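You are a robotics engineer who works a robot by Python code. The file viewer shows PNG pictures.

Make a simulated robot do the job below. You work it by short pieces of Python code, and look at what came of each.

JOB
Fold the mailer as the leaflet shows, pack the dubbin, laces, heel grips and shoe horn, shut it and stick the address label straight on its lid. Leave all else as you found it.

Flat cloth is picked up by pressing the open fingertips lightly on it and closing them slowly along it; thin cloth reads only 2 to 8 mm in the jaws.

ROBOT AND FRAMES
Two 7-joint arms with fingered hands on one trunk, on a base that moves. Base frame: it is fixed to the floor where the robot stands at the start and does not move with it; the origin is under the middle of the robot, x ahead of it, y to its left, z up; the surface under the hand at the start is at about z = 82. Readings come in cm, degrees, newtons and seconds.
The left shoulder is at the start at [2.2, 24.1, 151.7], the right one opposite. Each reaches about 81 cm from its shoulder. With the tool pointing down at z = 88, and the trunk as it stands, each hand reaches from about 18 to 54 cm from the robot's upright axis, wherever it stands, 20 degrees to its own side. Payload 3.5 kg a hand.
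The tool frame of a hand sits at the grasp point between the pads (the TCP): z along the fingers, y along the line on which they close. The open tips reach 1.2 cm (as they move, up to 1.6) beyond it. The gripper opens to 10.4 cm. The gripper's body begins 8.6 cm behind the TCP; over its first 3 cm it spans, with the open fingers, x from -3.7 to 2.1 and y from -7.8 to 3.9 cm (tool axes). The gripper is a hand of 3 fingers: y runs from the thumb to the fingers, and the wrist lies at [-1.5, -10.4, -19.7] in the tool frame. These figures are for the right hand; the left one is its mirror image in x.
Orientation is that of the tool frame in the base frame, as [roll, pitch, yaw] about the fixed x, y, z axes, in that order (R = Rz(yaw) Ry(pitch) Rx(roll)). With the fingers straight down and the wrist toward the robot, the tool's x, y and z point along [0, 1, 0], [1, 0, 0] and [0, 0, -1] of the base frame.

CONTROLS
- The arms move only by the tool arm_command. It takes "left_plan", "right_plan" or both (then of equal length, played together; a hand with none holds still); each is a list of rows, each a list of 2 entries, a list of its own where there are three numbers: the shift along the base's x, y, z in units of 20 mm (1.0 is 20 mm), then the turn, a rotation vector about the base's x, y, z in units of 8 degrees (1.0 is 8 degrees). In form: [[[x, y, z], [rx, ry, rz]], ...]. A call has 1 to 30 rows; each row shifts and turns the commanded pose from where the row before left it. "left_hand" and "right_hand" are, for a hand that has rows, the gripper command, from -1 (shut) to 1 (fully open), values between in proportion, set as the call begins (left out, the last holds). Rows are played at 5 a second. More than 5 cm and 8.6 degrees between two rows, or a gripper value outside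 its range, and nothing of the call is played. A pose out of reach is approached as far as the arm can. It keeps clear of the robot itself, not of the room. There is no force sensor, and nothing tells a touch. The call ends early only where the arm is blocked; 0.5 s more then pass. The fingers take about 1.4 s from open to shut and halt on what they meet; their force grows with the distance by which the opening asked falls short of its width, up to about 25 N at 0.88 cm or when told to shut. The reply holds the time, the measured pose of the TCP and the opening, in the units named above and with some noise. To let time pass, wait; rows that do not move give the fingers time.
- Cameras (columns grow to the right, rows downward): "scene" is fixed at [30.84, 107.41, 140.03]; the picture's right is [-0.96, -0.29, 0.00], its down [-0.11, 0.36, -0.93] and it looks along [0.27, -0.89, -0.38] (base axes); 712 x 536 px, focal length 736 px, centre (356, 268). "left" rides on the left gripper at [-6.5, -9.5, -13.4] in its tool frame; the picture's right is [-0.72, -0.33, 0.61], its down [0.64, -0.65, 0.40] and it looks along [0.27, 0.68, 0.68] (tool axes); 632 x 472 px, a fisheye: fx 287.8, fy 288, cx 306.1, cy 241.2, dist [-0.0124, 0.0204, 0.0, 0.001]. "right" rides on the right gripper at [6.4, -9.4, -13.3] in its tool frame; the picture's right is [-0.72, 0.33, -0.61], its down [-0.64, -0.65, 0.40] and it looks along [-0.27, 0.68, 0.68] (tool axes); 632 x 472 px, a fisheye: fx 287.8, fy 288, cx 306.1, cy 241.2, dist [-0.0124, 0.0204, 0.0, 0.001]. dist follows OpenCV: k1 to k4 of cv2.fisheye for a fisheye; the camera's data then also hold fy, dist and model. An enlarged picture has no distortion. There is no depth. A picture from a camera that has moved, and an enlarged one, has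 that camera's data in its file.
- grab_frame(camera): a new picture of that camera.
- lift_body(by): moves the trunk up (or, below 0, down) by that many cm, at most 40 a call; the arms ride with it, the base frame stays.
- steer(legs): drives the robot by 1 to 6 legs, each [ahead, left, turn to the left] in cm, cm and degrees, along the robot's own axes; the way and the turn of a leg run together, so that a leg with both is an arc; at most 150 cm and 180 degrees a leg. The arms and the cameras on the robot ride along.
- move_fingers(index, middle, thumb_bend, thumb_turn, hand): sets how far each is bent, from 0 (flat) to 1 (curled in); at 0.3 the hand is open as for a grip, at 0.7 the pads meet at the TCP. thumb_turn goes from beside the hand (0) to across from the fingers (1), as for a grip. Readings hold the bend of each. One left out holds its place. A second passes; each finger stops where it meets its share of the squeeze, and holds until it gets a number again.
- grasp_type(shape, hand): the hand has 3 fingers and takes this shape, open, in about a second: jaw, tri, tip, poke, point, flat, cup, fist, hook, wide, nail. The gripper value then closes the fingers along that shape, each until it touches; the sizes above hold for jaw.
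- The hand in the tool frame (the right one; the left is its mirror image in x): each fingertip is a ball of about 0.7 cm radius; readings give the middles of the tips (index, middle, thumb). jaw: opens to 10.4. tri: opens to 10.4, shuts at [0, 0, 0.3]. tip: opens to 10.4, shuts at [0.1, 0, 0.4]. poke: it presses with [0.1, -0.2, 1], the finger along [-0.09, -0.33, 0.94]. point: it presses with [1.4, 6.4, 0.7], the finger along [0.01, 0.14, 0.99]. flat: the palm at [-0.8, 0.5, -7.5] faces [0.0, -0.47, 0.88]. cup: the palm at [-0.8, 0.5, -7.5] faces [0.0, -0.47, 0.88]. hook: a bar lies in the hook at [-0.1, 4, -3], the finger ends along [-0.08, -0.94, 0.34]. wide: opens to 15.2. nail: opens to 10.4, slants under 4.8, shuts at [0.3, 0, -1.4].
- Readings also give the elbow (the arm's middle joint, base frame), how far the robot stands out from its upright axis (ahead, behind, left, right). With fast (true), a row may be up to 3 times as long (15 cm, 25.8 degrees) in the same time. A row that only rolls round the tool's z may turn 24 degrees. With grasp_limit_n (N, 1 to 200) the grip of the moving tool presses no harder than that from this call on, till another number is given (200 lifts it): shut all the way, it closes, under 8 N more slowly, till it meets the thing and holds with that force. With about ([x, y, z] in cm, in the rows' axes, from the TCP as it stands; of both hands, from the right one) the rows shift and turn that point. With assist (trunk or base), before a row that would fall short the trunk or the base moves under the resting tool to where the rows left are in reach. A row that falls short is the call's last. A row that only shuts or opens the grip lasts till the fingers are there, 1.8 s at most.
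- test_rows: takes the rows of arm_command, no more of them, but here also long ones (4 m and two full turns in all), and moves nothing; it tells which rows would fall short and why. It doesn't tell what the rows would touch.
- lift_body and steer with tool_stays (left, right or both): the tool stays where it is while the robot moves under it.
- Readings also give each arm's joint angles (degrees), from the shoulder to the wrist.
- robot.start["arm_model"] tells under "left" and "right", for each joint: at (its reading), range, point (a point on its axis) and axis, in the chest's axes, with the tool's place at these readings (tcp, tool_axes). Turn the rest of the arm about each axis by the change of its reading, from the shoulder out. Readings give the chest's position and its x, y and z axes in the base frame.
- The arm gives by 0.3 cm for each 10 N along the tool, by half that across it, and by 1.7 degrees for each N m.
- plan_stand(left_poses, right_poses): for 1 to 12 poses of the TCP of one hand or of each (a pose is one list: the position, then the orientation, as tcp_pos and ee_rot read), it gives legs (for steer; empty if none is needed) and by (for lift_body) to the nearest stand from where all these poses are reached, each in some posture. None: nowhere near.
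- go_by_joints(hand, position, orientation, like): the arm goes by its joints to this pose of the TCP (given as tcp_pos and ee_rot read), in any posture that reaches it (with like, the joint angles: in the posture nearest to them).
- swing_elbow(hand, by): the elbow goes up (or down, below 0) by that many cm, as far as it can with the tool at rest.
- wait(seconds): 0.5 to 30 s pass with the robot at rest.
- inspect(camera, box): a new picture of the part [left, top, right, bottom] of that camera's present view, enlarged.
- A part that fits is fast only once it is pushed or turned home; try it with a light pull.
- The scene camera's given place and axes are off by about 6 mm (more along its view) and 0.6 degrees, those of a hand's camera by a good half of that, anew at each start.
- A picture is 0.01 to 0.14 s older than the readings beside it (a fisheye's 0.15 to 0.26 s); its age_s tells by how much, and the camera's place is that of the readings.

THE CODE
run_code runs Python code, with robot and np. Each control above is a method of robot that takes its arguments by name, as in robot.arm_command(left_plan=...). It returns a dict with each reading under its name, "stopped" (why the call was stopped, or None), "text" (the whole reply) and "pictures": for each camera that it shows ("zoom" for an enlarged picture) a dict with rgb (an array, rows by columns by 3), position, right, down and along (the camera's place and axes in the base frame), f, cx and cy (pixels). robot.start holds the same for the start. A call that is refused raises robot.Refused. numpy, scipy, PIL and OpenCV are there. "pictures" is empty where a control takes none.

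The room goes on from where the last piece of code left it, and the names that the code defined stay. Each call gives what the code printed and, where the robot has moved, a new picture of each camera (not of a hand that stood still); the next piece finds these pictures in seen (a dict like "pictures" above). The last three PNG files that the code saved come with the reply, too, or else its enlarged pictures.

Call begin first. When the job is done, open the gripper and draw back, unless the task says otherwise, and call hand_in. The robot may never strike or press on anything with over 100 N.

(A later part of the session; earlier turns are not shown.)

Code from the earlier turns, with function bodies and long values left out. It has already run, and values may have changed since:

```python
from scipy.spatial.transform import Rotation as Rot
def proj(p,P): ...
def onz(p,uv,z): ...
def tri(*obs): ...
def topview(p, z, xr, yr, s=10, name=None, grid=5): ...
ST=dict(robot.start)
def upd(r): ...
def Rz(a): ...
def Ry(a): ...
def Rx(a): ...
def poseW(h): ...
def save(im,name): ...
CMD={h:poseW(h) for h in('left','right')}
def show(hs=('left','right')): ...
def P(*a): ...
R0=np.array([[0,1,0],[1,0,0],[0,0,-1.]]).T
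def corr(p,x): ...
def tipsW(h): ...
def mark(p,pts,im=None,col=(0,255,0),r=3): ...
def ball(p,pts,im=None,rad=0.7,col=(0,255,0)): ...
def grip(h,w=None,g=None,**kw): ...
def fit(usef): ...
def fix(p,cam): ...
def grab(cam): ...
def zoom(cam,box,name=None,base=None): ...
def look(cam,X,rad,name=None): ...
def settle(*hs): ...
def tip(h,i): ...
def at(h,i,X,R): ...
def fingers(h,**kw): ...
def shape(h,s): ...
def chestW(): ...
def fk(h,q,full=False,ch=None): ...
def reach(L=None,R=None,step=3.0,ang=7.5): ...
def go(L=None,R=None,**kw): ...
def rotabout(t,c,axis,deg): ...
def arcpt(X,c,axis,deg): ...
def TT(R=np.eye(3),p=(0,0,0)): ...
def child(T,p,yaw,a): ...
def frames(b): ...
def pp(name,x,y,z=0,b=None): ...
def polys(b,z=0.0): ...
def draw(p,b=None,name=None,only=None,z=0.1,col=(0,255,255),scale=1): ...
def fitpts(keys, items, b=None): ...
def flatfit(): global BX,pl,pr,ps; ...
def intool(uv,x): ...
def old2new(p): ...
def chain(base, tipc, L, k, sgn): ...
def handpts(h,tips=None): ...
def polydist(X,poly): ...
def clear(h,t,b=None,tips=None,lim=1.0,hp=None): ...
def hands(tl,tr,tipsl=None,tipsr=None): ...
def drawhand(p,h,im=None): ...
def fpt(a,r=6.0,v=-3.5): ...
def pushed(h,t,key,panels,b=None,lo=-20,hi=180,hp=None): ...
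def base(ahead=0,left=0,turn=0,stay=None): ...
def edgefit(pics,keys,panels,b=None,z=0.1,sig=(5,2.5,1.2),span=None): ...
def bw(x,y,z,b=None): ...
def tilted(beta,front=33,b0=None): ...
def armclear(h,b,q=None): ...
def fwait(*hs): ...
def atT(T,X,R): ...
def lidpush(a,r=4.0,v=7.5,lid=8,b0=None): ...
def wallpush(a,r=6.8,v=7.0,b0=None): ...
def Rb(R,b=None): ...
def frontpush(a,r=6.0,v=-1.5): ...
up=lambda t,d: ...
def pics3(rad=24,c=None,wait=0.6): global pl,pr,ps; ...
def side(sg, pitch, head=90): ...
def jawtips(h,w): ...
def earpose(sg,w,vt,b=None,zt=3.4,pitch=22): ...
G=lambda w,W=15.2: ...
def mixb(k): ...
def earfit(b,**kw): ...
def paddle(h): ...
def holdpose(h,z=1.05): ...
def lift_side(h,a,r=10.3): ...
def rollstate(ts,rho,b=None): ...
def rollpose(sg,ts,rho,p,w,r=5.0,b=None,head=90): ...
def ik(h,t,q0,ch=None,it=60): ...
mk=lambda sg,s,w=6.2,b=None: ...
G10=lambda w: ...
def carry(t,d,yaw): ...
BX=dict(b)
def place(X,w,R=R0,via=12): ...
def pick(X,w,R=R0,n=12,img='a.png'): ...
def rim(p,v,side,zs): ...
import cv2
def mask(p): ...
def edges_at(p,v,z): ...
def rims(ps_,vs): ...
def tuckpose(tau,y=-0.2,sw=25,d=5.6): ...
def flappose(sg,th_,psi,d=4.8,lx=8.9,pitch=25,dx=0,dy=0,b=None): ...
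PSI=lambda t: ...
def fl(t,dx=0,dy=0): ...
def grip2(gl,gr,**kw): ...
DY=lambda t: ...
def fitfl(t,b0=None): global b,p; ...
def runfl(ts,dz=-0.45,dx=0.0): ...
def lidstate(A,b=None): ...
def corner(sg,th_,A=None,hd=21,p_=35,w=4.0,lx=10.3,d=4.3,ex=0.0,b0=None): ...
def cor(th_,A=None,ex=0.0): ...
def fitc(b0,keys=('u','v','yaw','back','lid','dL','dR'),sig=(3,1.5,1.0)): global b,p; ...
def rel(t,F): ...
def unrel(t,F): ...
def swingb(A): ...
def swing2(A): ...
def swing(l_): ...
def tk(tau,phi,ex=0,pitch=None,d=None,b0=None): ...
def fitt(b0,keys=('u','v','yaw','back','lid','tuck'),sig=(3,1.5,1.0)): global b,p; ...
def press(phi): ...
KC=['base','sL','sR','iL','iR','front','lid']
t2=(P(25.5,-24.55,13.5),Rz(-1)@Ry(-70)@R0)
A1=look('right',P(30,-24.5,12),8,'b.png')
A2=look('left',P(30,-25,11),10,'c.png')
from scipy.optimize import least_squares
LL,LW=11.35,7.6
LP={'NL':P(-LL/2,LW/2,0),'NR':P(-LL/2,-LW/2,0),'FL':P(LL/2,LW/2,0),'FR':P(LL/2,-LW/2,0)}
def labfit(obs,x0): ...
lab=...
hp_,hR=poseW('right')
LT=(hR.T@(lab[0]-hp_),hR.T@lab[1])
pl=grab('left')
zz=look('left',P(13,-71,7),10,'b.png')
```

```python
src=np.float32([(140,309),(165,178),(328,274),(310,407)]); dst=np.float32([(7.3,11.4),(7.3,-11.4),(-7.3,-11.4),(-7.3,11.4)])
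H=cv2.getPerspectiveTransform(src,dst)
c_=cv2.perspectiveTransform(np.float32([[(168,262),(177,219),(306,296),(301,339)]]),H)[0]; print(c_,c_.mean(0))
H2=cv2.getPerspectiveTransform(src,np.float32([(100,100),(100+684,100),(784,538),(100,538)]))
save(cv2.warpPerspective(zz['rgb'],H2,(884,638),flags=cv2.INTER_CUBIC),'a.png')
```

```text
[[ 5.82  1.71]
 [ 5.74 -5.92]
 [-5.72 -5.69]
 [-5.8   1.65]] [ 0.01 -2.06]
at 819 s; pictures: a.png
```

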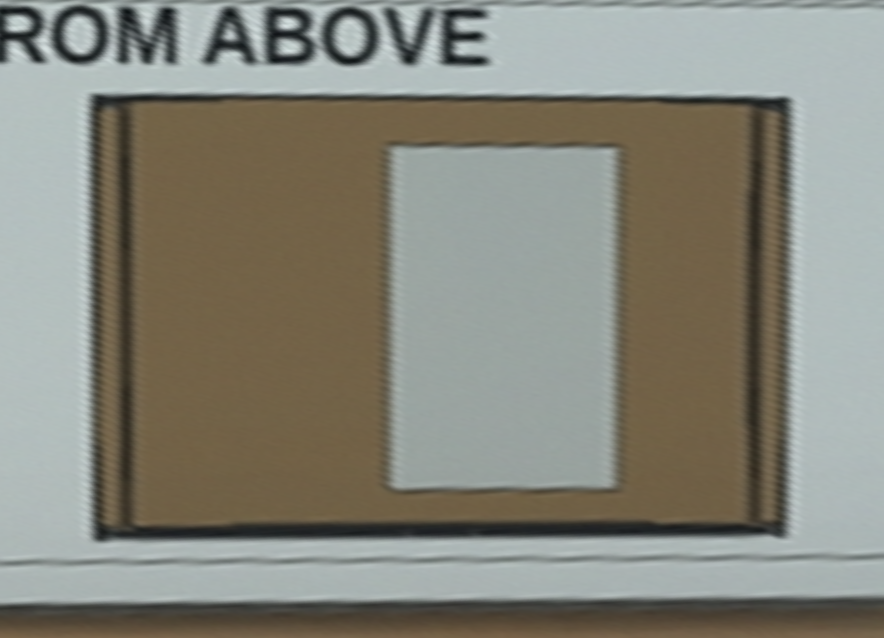

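```python
go(R=(P(23,-24.55,17),Rz(-1)@Ry(-70)@R0),step=1.5)
base(-10,0,0); show()
def labpose(al,h=0,b=None,y=-2.05):
    b=b or BX; F=frames(b)['lid']; R=Rb(Ry(al),b)
    far=bw(5.68,y,0,b); far[2]=pp('lid',1.4,y,-0.15,b)[2]+0.02+h
    return (far-R@P(LL/2,0,0),R)
def handfor(lab): 
    R=lab[1]@LT[1].T; return (lab[0]-R@LT[0],R)
for al in (14,17,20,24):
    t=handfor(labpose(al)); print(al,t[0],t[0]+t[1]@P(-1.5,-10.4,-19.7),clear('right',t,lim=2))
Rlf=Rb(Ry(-28)@Rx(-2)@Rz(-90)@R0)
tl=atT((jawtips('left',4)[0]+jawtips('left',4)[2])/2,bw(4.6,-2.05,8.7),Rlf)
print((jawtips('left',4)@tl[1].T+tl[0]-bw(0,0,0))@Rz(BX['yaw']))
tr=handfor(labpose(20)); print(hands(tl,tr,jawtips('left',4)))
print(reach([up(tl,(-2,8,8)),up(tl,(0,0,4)),tl],[up(tr,(3,-12,8)),up(tr,(0,0,4)),tr])[:500])
```

```text
right p [ 22.99 -24.53  17.03] err [-0.01  0.02  0.03] ang 0.3 w 0.05 q [ 42  36 -69  75 -79 -55 133]
robot [-51.51   0.24] -0.09999999999999787
left p [-6.11 22.1  17.91] err [0. 0. 0.] ang 0.0 w 8.09 q [ 44  54 -40 109  78 -69 -21]
right p [ 12.99 -24.56  17.12] err [0. 0. 0.] ang 0.0 w 0.05 q [ 42  36 -69  75 -79 -55 133]
14 [ 0.15 -1.84 10.26] [-20.8   -4.4    2.98] {'front': ('t2', 0.3), 'lid': ('t2', 0.6), 'tuck': ('t2', 0.6)}
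17 [ 0.31 -1.83 10.78] [-20.99  -4.41   4.6 ] {'front': ('t2', 1.0), 'lid': ('t2', 1.2), 'tuck': ('t2', 1.2)}
20 [ 0.49 -1.82 11.29] [-21.11  -4.42   6.24] {'front': ('t2', 1.7), 'lid': ('t2', 1.9), 'tuck': ('t2', 1.9)}
24 [ 0.77 -1.81 11.95] [-21.12  -4.42   8.43] {}
[[ 4.3  -4.77  8.62]
 [ 5.87 -4.77  9.34]
 [ 4.9   0.67  8.78]]
('palm', 'm2', 2.9)
every row is in reach
left fingertips at the last pose, as now bent (base frame): [[69.9, 1.1, 90.6], [71.3, 0.6, 91.4], [73.6, 9.8, 90.8]]
right fingertips at the last pose, as now bent (base frame): [[64.2, 8.5, 93.5], [63.6, 6.8, 93.6], [63.5, 8.1, 92.6]]
at 821 s; pictures: scene, right, left
```

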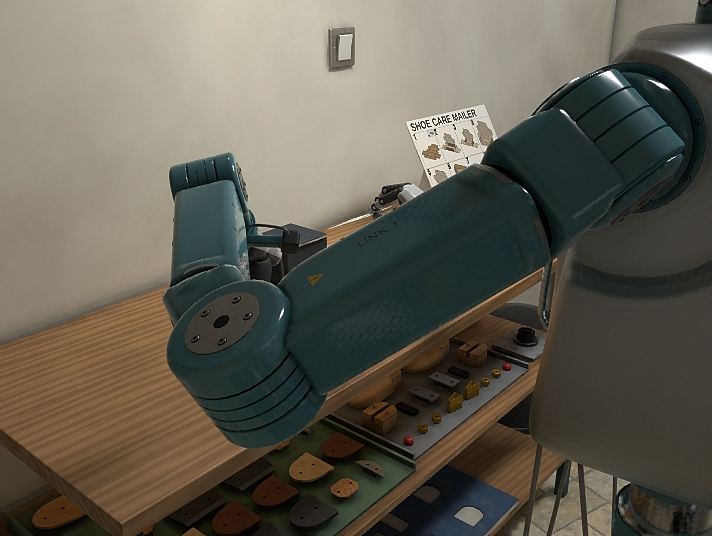

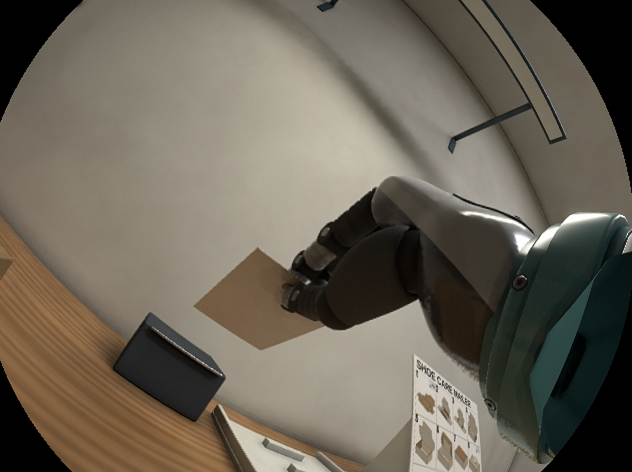

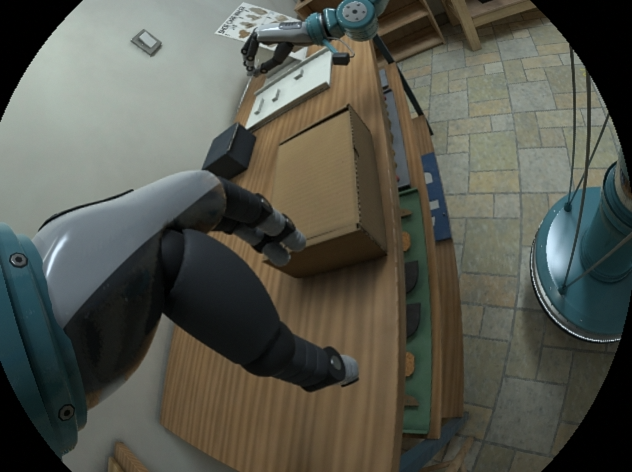

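```python
AL=17
tr=handfor(labpose(AL,1.5))
Rlf=Rb(Ry(-22)@Rx(-1.3)@Rz(-90)@R0)
tview=(P(9,7,14),Rb(Ry(-15)@Rz(-90)@R0))
go(L=[(P(2,18,17),Rz(-80)@R0),tview,tview],R=[up(tr,(2,-20,6)),up(tr,(0,-5,4)),up(tr,(0,0,2))],gl=G10(4),step=2.0); settle('left','right')
go(R=tr,step=0.6); upd(robot.wait(seconds=0.8))
B1=look('left',bw(0,-1,8),13,'a.png'); B2=look('right',bw(2,-2,8),12,'b.png'); B3=look('scene',bw(0,0,8),13,'c.png')
```

```text
left p [ 9.27  7.06 14.09] err [0.27 0.06 0.09] ang 0.2 w 4.05 q [ 64  14 -51  57  74 -66 -66]
right p [ 0.25 -1.79 14.14] err [-0.06  0.04 -0.14] ang 0.2 w 0.05 q [ 30  11 -77  74 -94 -74 121]
left p [ 8.91  7.03 13.85] err [-0.09  0.03 -0.15] ang 0.2 w 4.05 q [ 64  15 -51  58  74 -66 -66]
right p [ 0.23 -1.82 14.2 ] err [-0.08  0.01 -0.08] ang 0.3 w 0.05 q [ 30  11 -77  74 -94 -75 122]
right p [ 0.35 -1.92 12.39] err [ 0.05 -0.09  0.11] ang 0.4 w 0.05 q [ 30   9 -77  68 -96 -76 126]
at 828 s; pictures: scene, right, left, a.png, b.png, c.png
```

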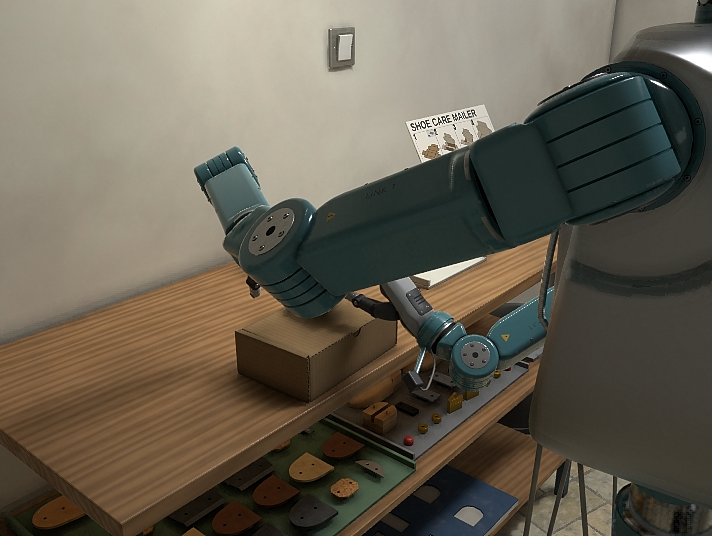

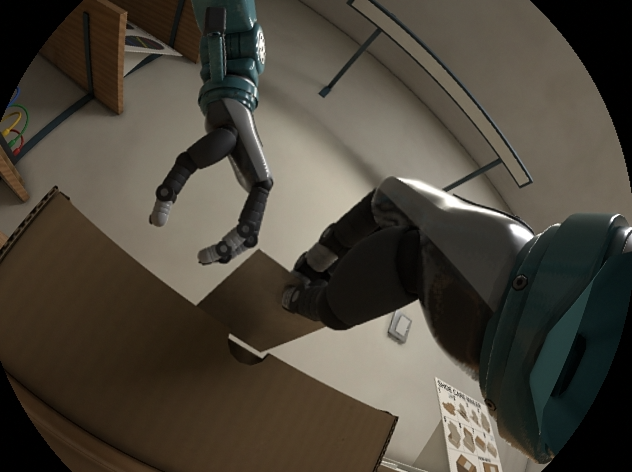

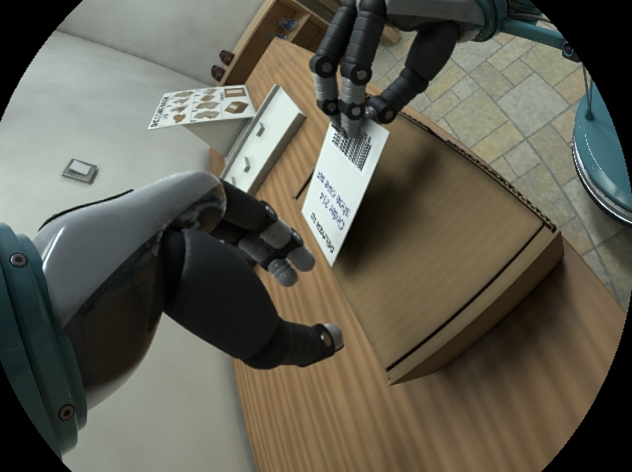

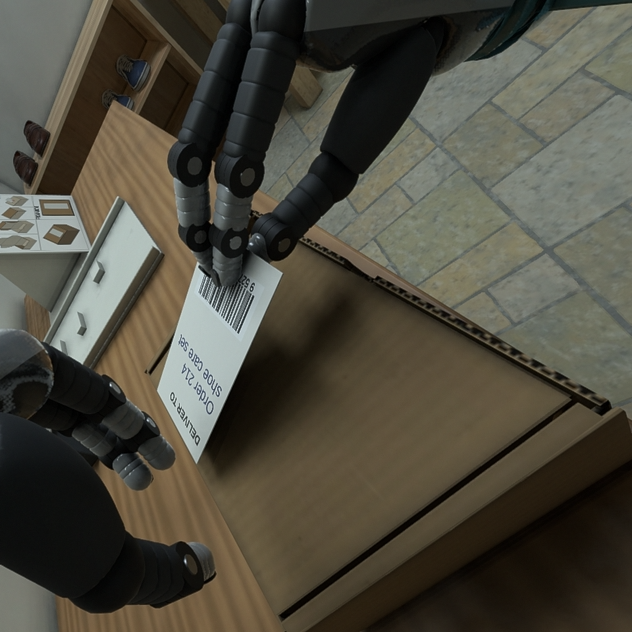

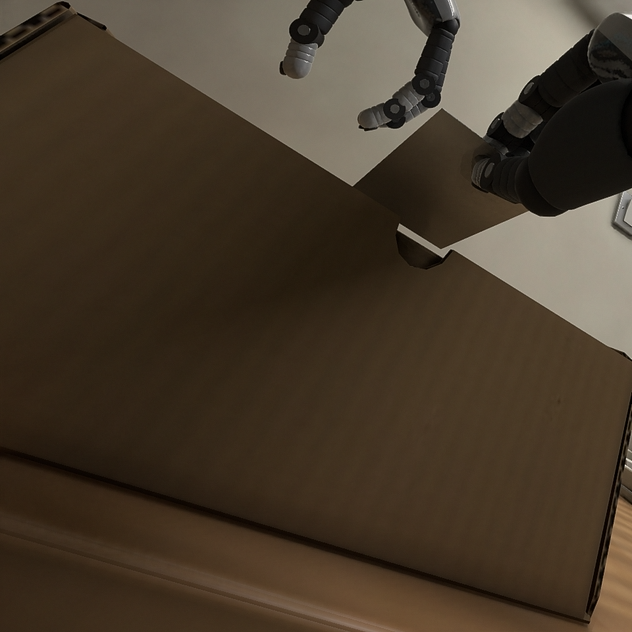

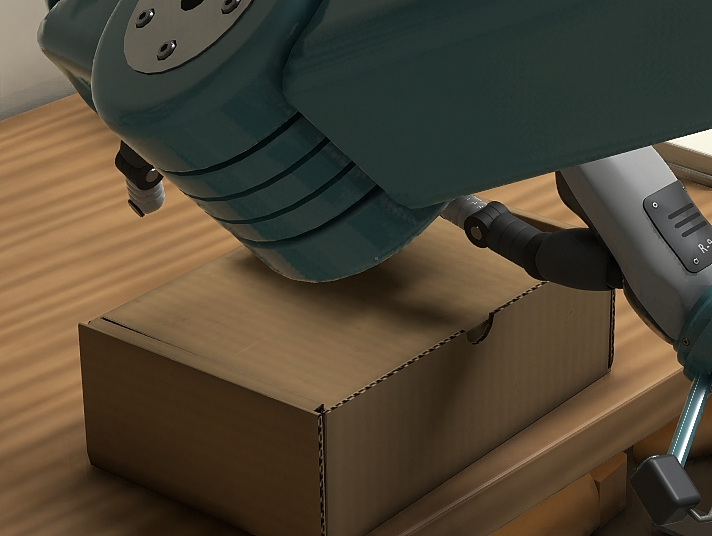

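```python
pl=grab('left'); pr=grab('right')
b=edgefit([pl,B1,pr,B3],['u','v','yaw','front','back','lid'],KC,sig=(3,1.5,1))
lab=labfit([(B1,'NL',(283,272)),(B1,'FL',(197,464)),(B1,'FR',(157,389)),(B2,'NL',(442,109)),(B2,'FR',(443,249))],[4.5,-1.5,10.8,0,17,3])
hp_,hR=poseW('right'); pred=(hR@LT[0]+hp_,hR@LT[1])
for nm,l_ in (('seen',lab),('pred',pred)):
    print(nm,{k:np.round((l_[1]@v+l_[0]-bw(0,0,0,b))@Rz(b['yaw']),2).tolist() for k,v in LP.items()})
draw(B1,b,'a.png',only=KC,scale=1.5); draw(pl,b,'b.png',only=KC,scale=1.5); draw(B3,b,'c.png',only=KC);
```

```text
{'u': 3.36, 'v': 1.16, 'yaw': 2.73, 'front': 93.69, 'back': 88.9, 'lid': 90.16} -0.123
[ 4.7  -1.57 10.79 -0.19 17.97  3.15] [-0.04  0.04 -0.01 -0.15  0.01 -0.05 -0.04  0.02 -0.12 -0.05]
seen {'NL': [-4.22, 0.97, 12.53], 'NR': [-4.15, -6.63, 12.55], 'FL': [6.58, 1.05, 9.03], 'FR': [6.64, -6.55, 9.05]}
pred {'NL': [-4.25, 1.08, 12.52], 'NR': [-4.2, -6.52, 12.49], 'FL': [6.6, 1.16, 9.2], 'FR': [6.66, -6.43, 9.16]}
at 828 s; pictures: a.png, b.png, c.png
```

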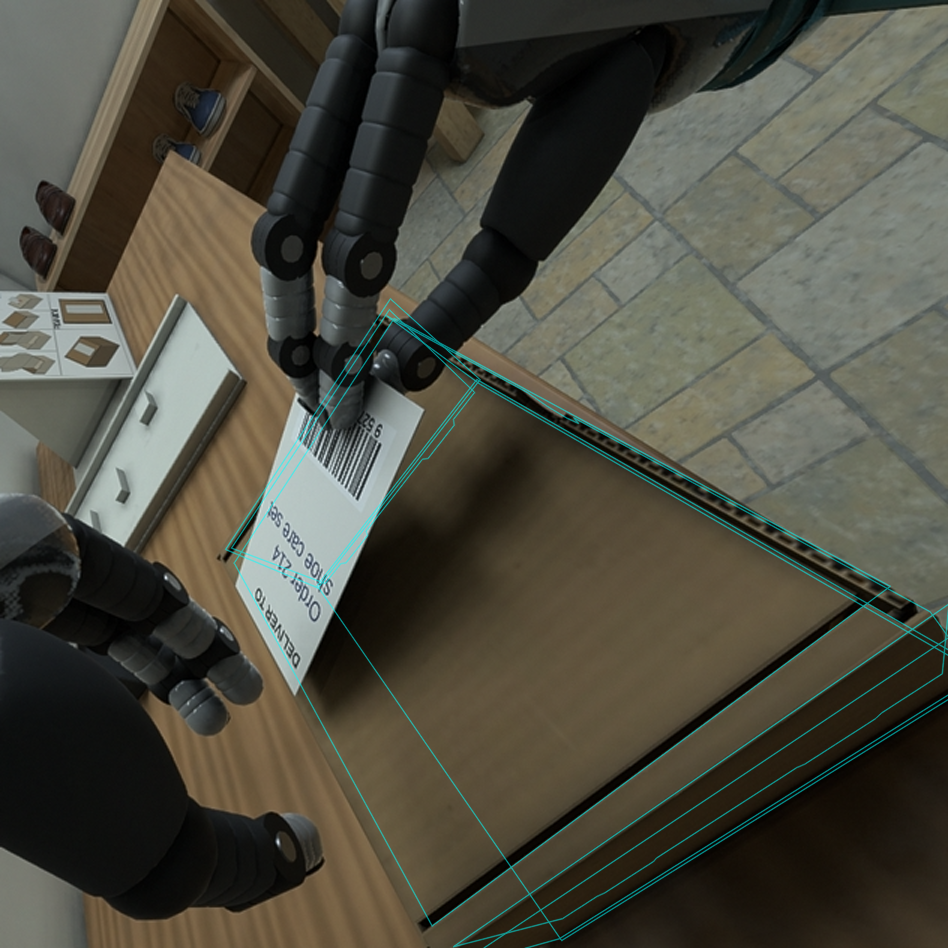

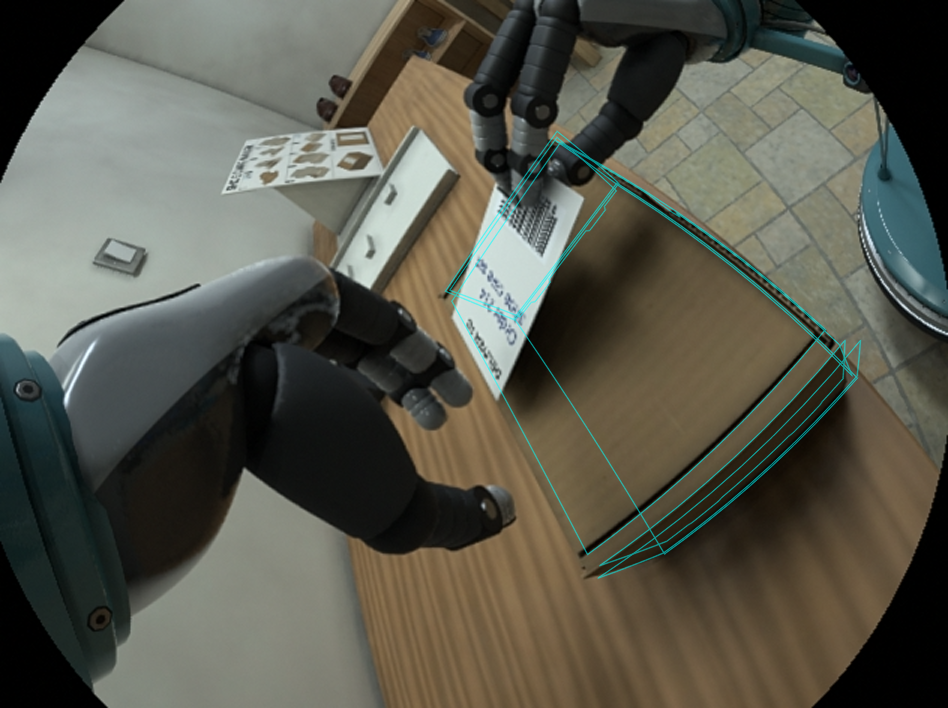

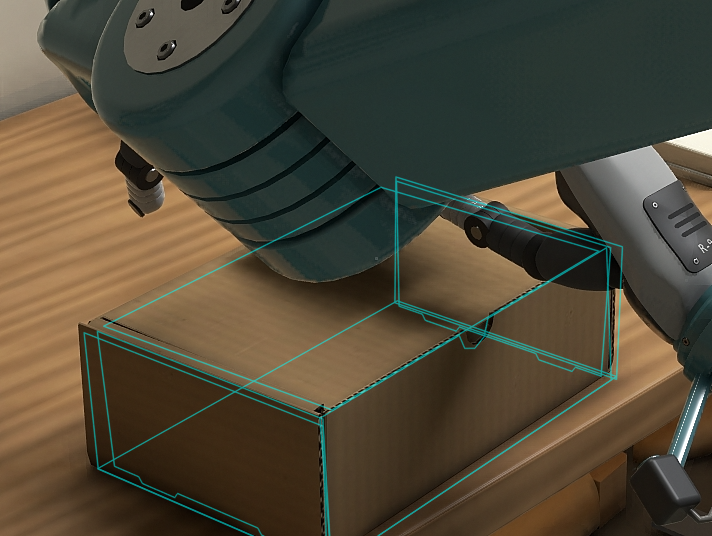

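```python
toB=lambda X,b=BX:np.round((np.asarray(X)-bw(0,0,0,b))@Rz(b['yaw']),2)
for nm,uv,z_ in (('back-left',(280,616),7.58),('front-left',(573,401),7.4),('back-right',(152,373),7.58),('notchL',(376,279),7.5),('notchR',(347,261),7.5)): print(nm,toB(onz(B1,uv,z_)))
print('notch tri',toB(tri((B1,(376,279)),(B2,(399,225)),(B3,(465,331)))[0]),toB(tri((B1,(347,261)),(B2,(451,250)),(B3,(493,314)))[0]))
print({k:toB(lab[1]@v+lab[0]).tolist() for k,v in LP.items()})
draw(B1,BX,'a.png',only=['lid','front','sL'],scale=1.5,z=-0.15); draw(B3,BX,'c.png',only=['lid','front','sL'],z=-0.15); topview(B1,7.55,(-5,14),(-14,14),s=30,name='b.png',grid=2);
```

```text
back-left [ 6.66 10.55  7.58]
front-left [-6.99 10.64  7.4 ]
back-right [ 6.42 -9.93  7.58]
notchL [-7.33  1.48  7.5 ]
notchR [-7.41 -0.74  7.5 ]
notch tri [-7.4   1.18  7.34] [-7.48 -0.85  7.49]
{'NL': [-5.1, 1.54, 12.53], 'NR': [-5.08, -6.06, 12.55], 'FL': [5.69, 1.56, 9.03], 'FR': [5.71, -6.04, 9.05]}
at 828 s; pictures: a.png, c.png, b.png
```

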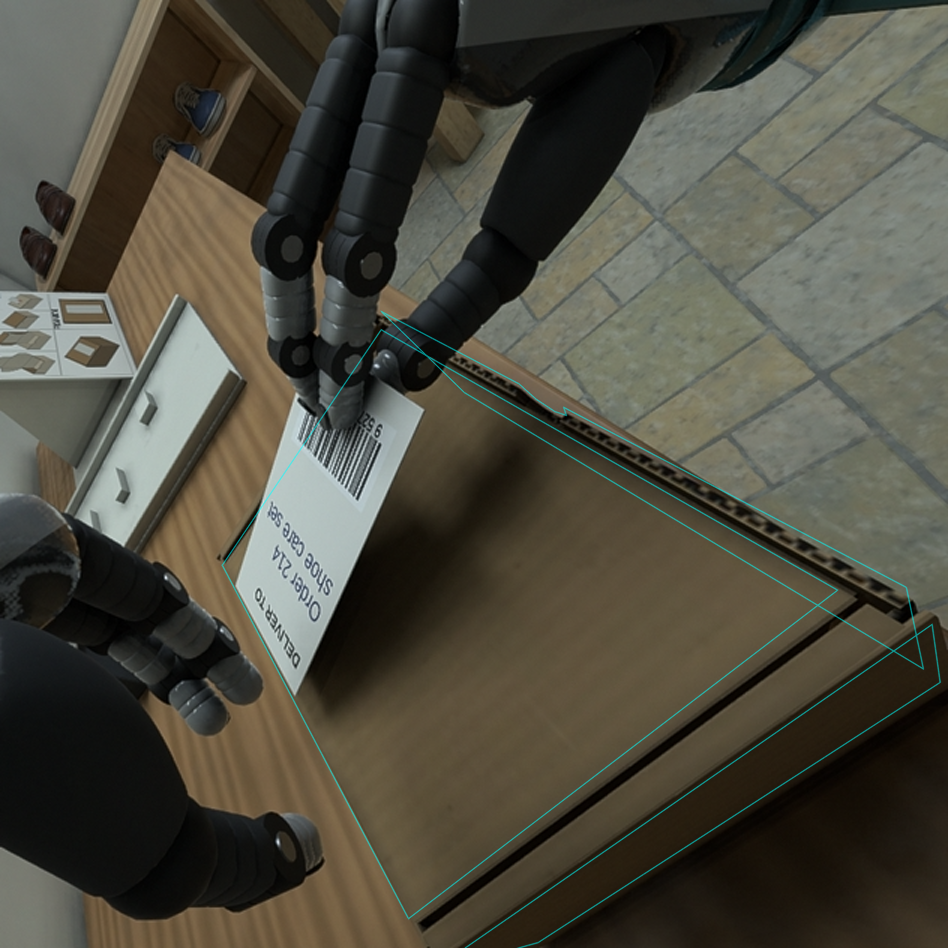

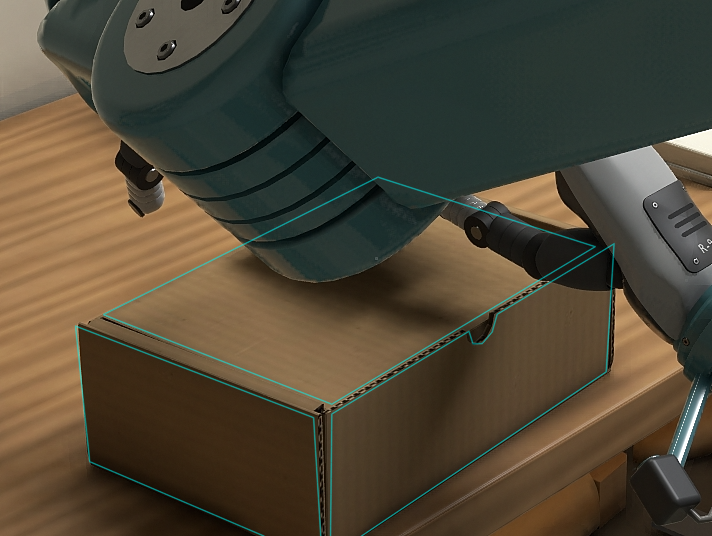

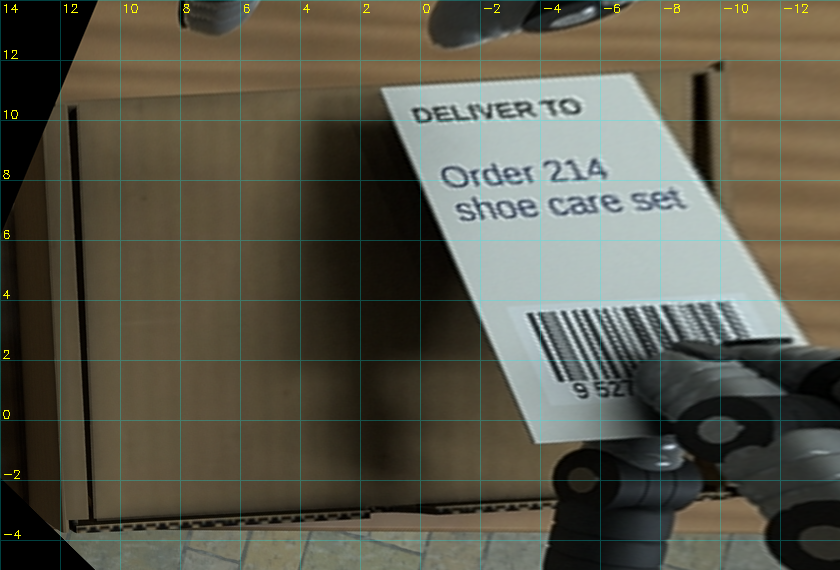

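```python
t0=up(CMD['right'],Rb(P(-0.1,0.45,0)))
go(R=t0,step=0.4)
t1=up(t0,(0,0,-1.55)); t2=up(t1,Rb(P(-0.08,0,-0.45)))
go(R=[t1,t2],step=0.25); upd(robot.wait(seconds=0.8))
B1=look('left',bw(0,-1,8),13,'a.png'); B2=look('right',bw(2,-2,8),12,'b.png'); topview(B1,7.55,(-5,14),(-14,14),s=30,name='c.png',grid=2);
```

```text
right p [ 0.18 -1.45 12.41] err [-0.   -0.06  0.13] ang 0.2 w 0.05 q [ 30   9 -78  67 -96 -76 126]
right p [ 0.11 -1.27 10.33] err [0.   0.12 0.05] ang 0.3 w 0.05 q [ 30   6 -78  60 -97 -78 130]
at 832 s; pictures: scene, right, a.png, b.png, c.png
```

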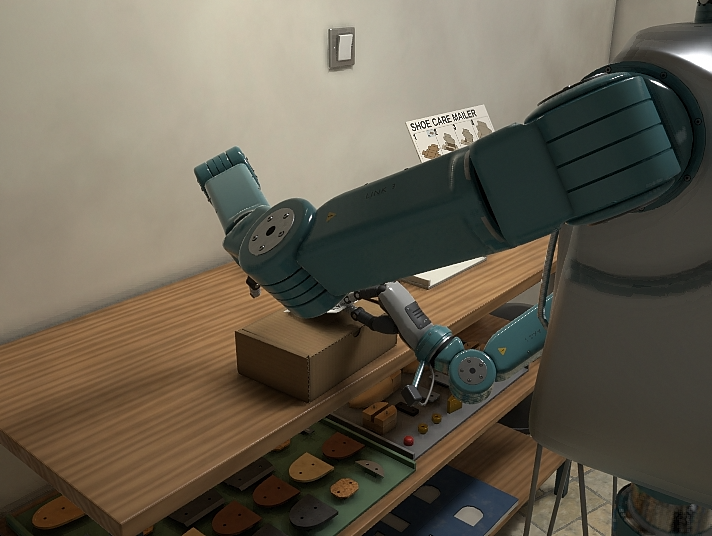

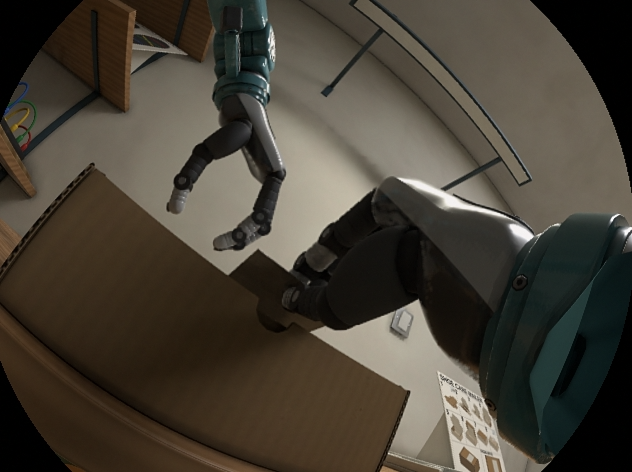

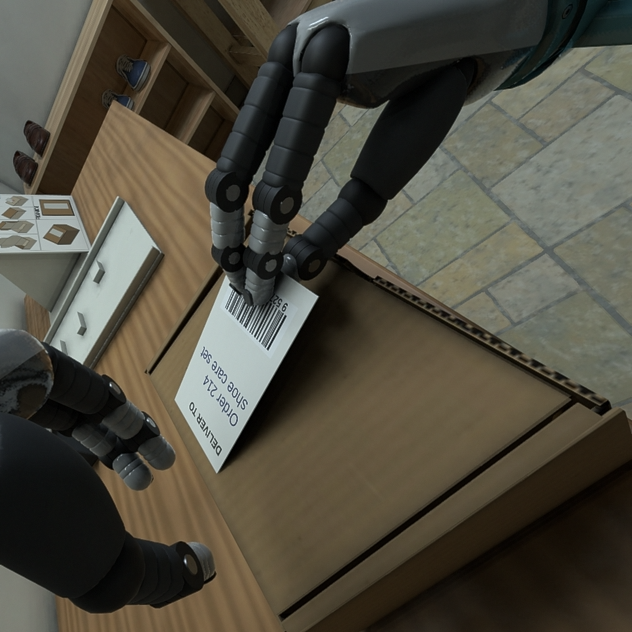

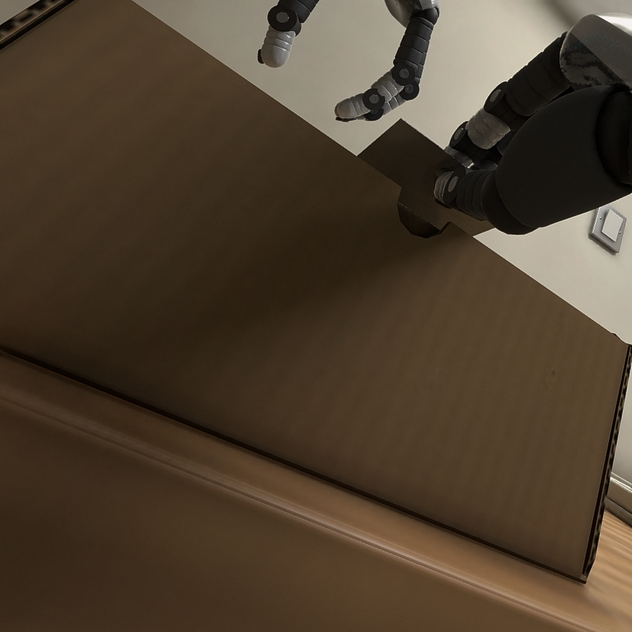

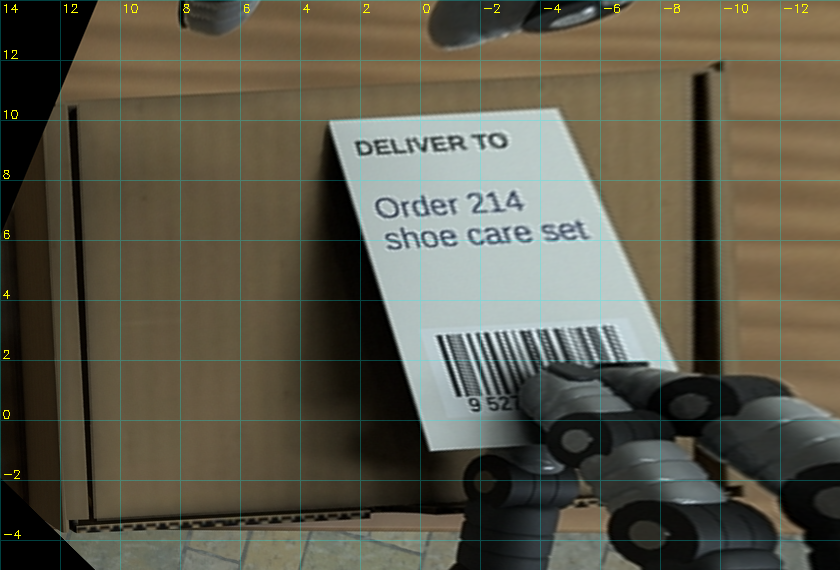

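```python
go(R=up(t2,Rb(P(-0.22,0,0))),step=0.2)
TL=(np.array(ST['left_fingertips'][0])+np.array(ST['left_fingertips'][2]))/2
def lpress(x,y,z,R=None): return atT(TL,bw(x,y,z),Rlf if R is None else R)
tl=lpress(4.35,-1.75,8.4)
print((np.array(ST['left_fingertips'])@tl[1].T+tl[0]-bw(0,0,0))@Rz(BX['yaw']), hands(tl,CMD['right']))
go(L=[up(tl,(0,2,4)),up(tl,(0,0,1.6))],step=1.5); settle('left')
B1=look('left',bw(0,-1,8),12,'a.png'); topview(B1,7.55,(-5,14),(-14,14),s=30,name='c.png',grid=2); B2=look('scene',bw(2,-2,8),9,'b.png')
```

```text
right p [-0.06 -1.47 10.34] err [ 0.06 -0.07  0.06] ang 0.3 w 0.05 q [ 30   6 -78  61 -97 -78 130]
[[ 4.04 -4.53  8.33]
 [ 5.6  -4.46  8.96]
 [ 4.66  1.03  8.47]] ('palm', 'm2', 4.6)
left p [ 8.55 -0.88 10.3 ] err [-0.29 -0.01 -0.13] ang 0.3 w 4.05 q [ 60   6 -54  56  65 -54 -63]
left p [ 9.11 -0.88 10.53] err [ 0.26 -0.01  0.1 ] ang 0.4 w 4.05 q [ 60   6 -54  55  66 -53 -64]
at 835 s; pictures: scene, left, a.png, c.png, b.png
```

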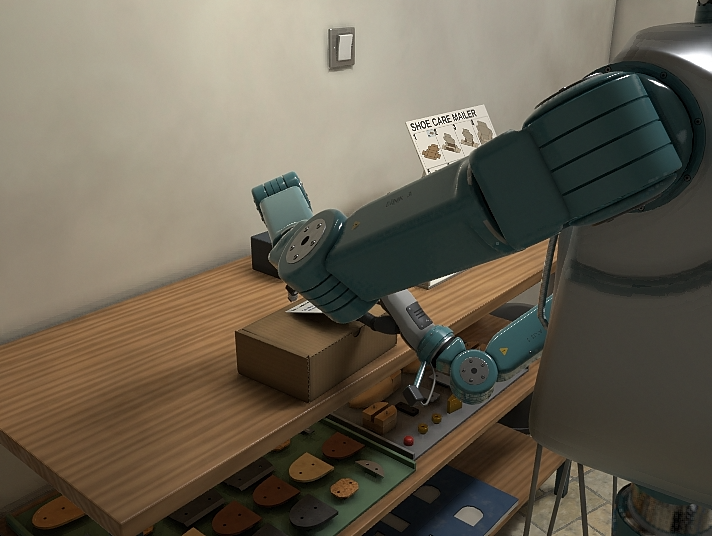

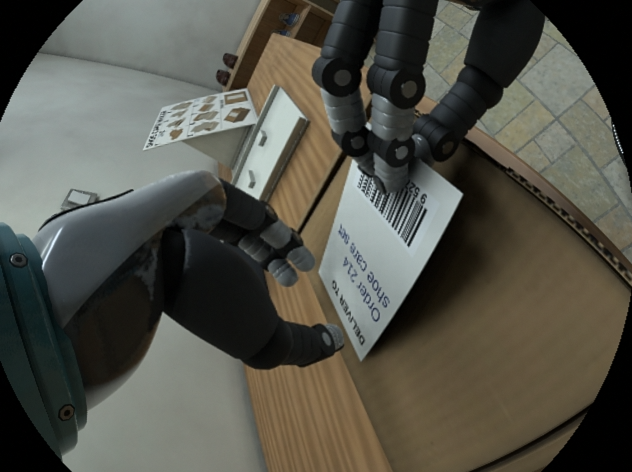

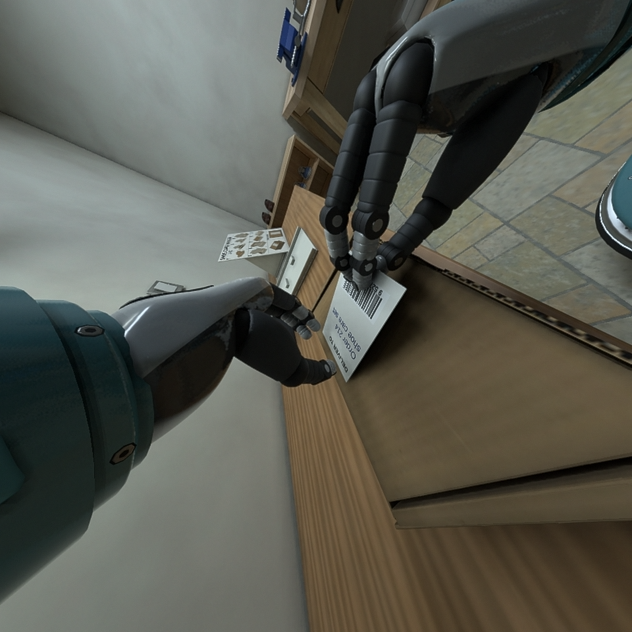

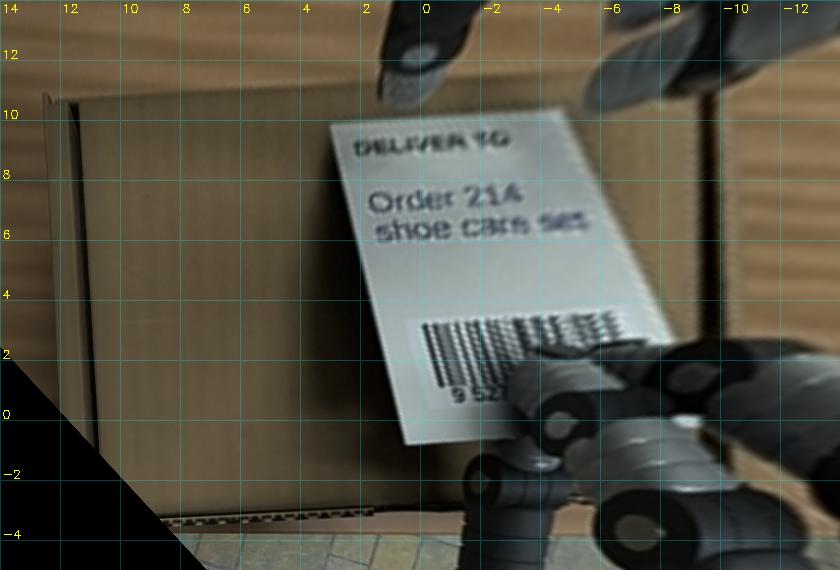

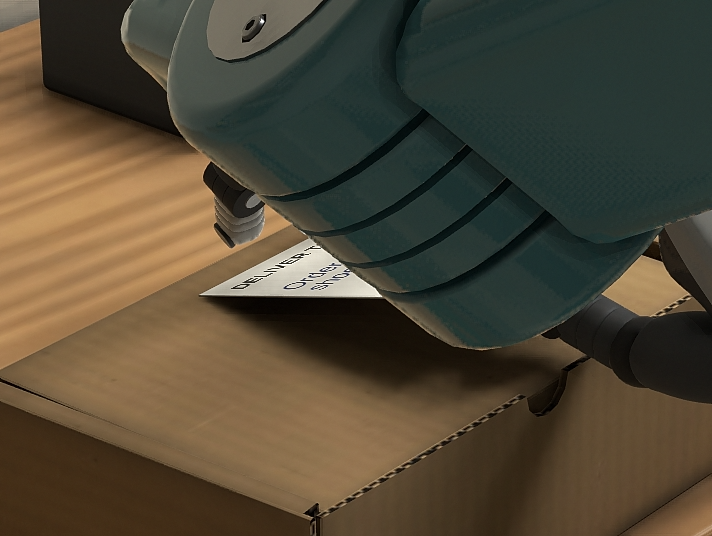

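```python
T_=np.array(ST['left_fingertips']); v_=Rz(-BX['yaw'])@Rlf@(T_[0]-T_[2]); v_/=np.linalg.norm(v_)
axx=np.cross(v_,P(0,-1,0)); Rlf2=Rb(Rot.from_rotvec(axx).as_matrix()@Rz(-BX['yaw'])@Rlf)
tl=lpress(4.0,-1.75,8.4,Rlf2)
go(L=up(tl,(0,0,1.0)),step=0.6); print([toB(x).tolist() for x in tipsW('left')])
go(L=tl,step=0.25); upd(robot.wait(seconds=0.6)); show(); print([toB(x).tolist() for x in tipsW('left')])
B1=look('left',bw(2,-1,8),6,'a.png'); B2=look('scene',bw(2,-2,8),7,'b.png')
```

```text
left p [ 8.69 -0.98  9.84] err [ 0.2  -0.12  0.01] ang 0.4 w 4.05 q [ 58   8 -56  60  60 -49 -53]
[[4.19, -4.68, 9.42], [5.73, -4.42, 10.05], [4.19, 0.92, 9.4]]
left p [ 8.75 -1.11  9.31] err [ 0.25 -0.25  0.48] ang 0.7 w 4.16 q [ 58   8 -56  59  60 -48 -54]
left p [ 8.82 -1.09  9.36] err [ 0.32 -0.23  0.53] ang 0.7 w 3.85 q [ 58   8 -56  59  60 -48 -54]
right p [-0.09 -1.48 10.33] err [ 0.03 -0.07  0.05] ang 0.3 w 0.05 q [ 30   6 -78  61 -97 -78 130]
[[4.27, -4.71, 8.95], [5.84, -4.54, 9.59], [4.34, 0.78, 8.94]]
at 838 s; pictures: scene, left, a.png, b.png
```

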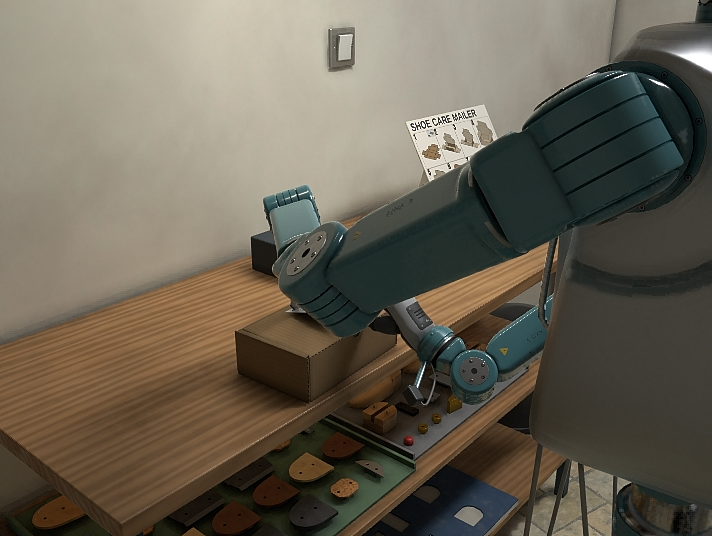

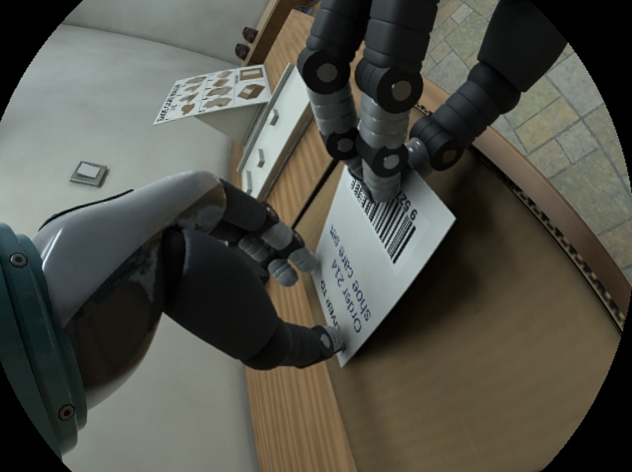

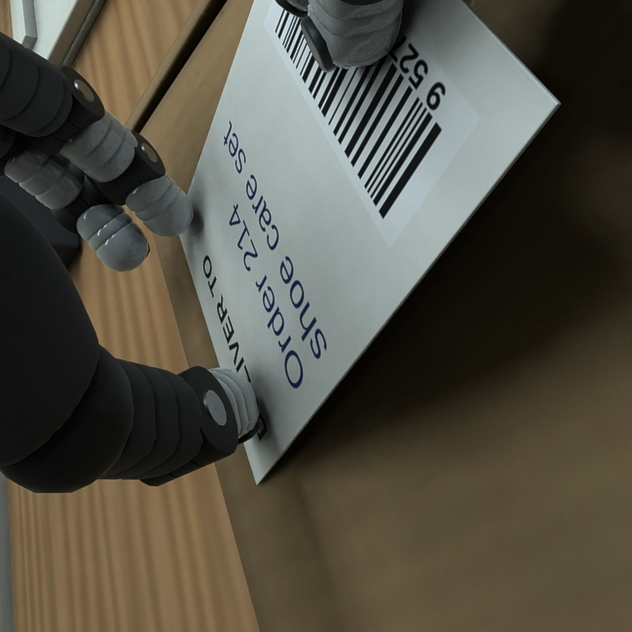

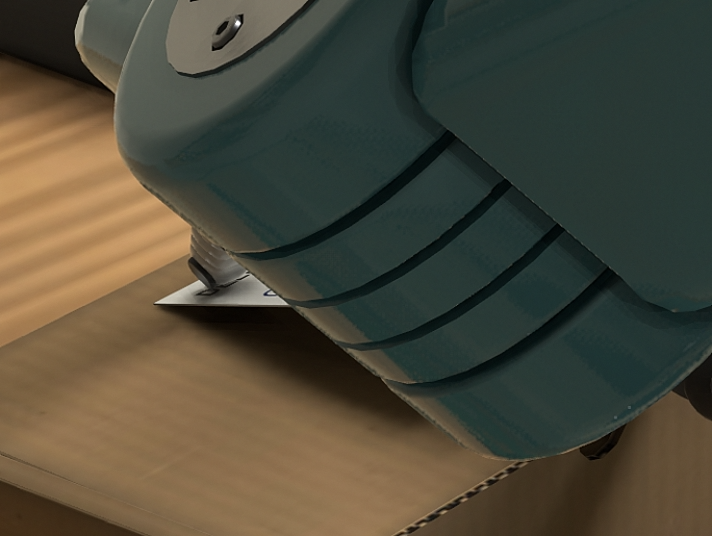

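```python
fingers('right',index=0.62,middle=0.62); fwait('right')
print([toB(x).tolist() for x in tipsW('right')])
T3=tip('right',2); X3=tipsW('right')[2]; Rr=CMD['right'][1]; y3=toB(X3)[1]
R62=Rot.from_rotvec(Rb(P(0,1,0))*np.radians(13)).as_matrix()@Rr
R70=Rot.from_rotvec(Rb(P(0,1,0))*np.radians(7)).as_matrix()@Rr
ta=atT(T3,bw(-4.6,y3,9.1),R70); tb=atT(T3,bw(-4.9,y3,8.5),R62); tc=atT(T3,bw(-8.0,y3,8.5),R62)
BM=dict(BX,back=90.5,lid=90.3,tuck=90)
for t in (ta,tb,tc): print(clear('right',t,BM,lim=0.8),hands(CMD['left'],t))
print(reach(None,[ta,tb,tc])[:100])
```

```text
right [[0.49, 1.44, 0.48], [-1.13, 1.45, 0.37], [-0.13, -0.77, 0.33]] [0.64, 0.64, 0.7, 1.0]
right [[0.49, 1.44, 0.48], [-1.13, 1.45, 0.37], [-0.13, -0.77, 0.33]] [0.64, 0.64, 0.7, 1.0]
[[-3.66, -1.48, 11.68], [-3.75, -3.1, 11.65], [-4.25, -2.01, 9.52]]
{'front': ('t2', 0.7)} ('palm', 'm2', 3.7)
{'front': ('t2', 0.3), 'lid': ('t3', 0.3), 'tuck': ('t3', 0.5)} ('palm', 'm2', 4.1)
{'front': ('t3', 0.3)} ('palm', 'm2', 6.5)
every row is in reach
right fingertips at the last pose, as now bent (base frame): [[60.9, 9.8, 92.6
at 840 s; pictures: scene, right
```

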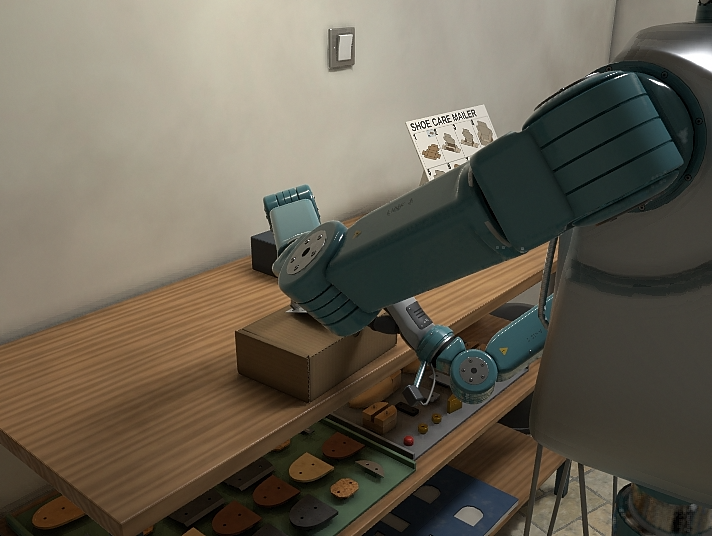

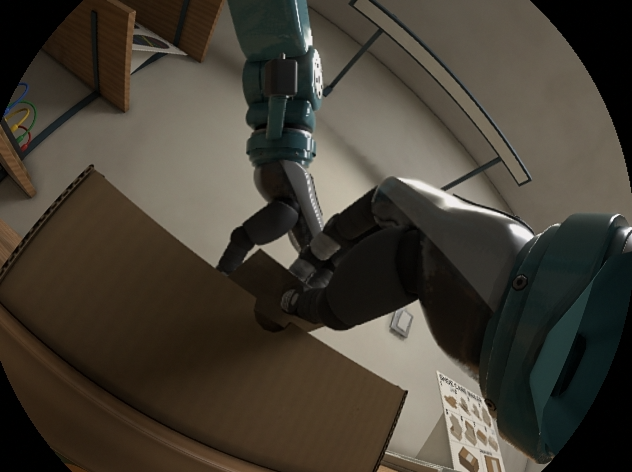

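```python
go(R=[ta,tb],step=0.3,ang=2.5); upd(robot.wait(seconds=0.6)); show()
B1=look('left',bw(0,-1.7,8),7.5,'a.png'); topview(grab('left'),7.55,(-5,14),(-14,14),s=30,name='c.png',grid=2);
```

```text
right p [-0.29 -1.45  9.4 ] err [0.2  0.06 0.06] ang 0.3 w 0.75 q [ 27  11 -74  76 -85 -68 116]
left p [ 8.75 -1.03  9.36] err [ 0.25 -0.17  0.53] ang 0.7 w 3.87 q [ 58   8 -56  59  60 -48 -54]
right p [-0.29 -1.47  9.42] err [0.2  0.04 0.08] ang 0.3 w 0.75 q [ 27  11 -74  76 -85 -68 116]
at 843 s; pictures: scene, right, a.png, c.png
```

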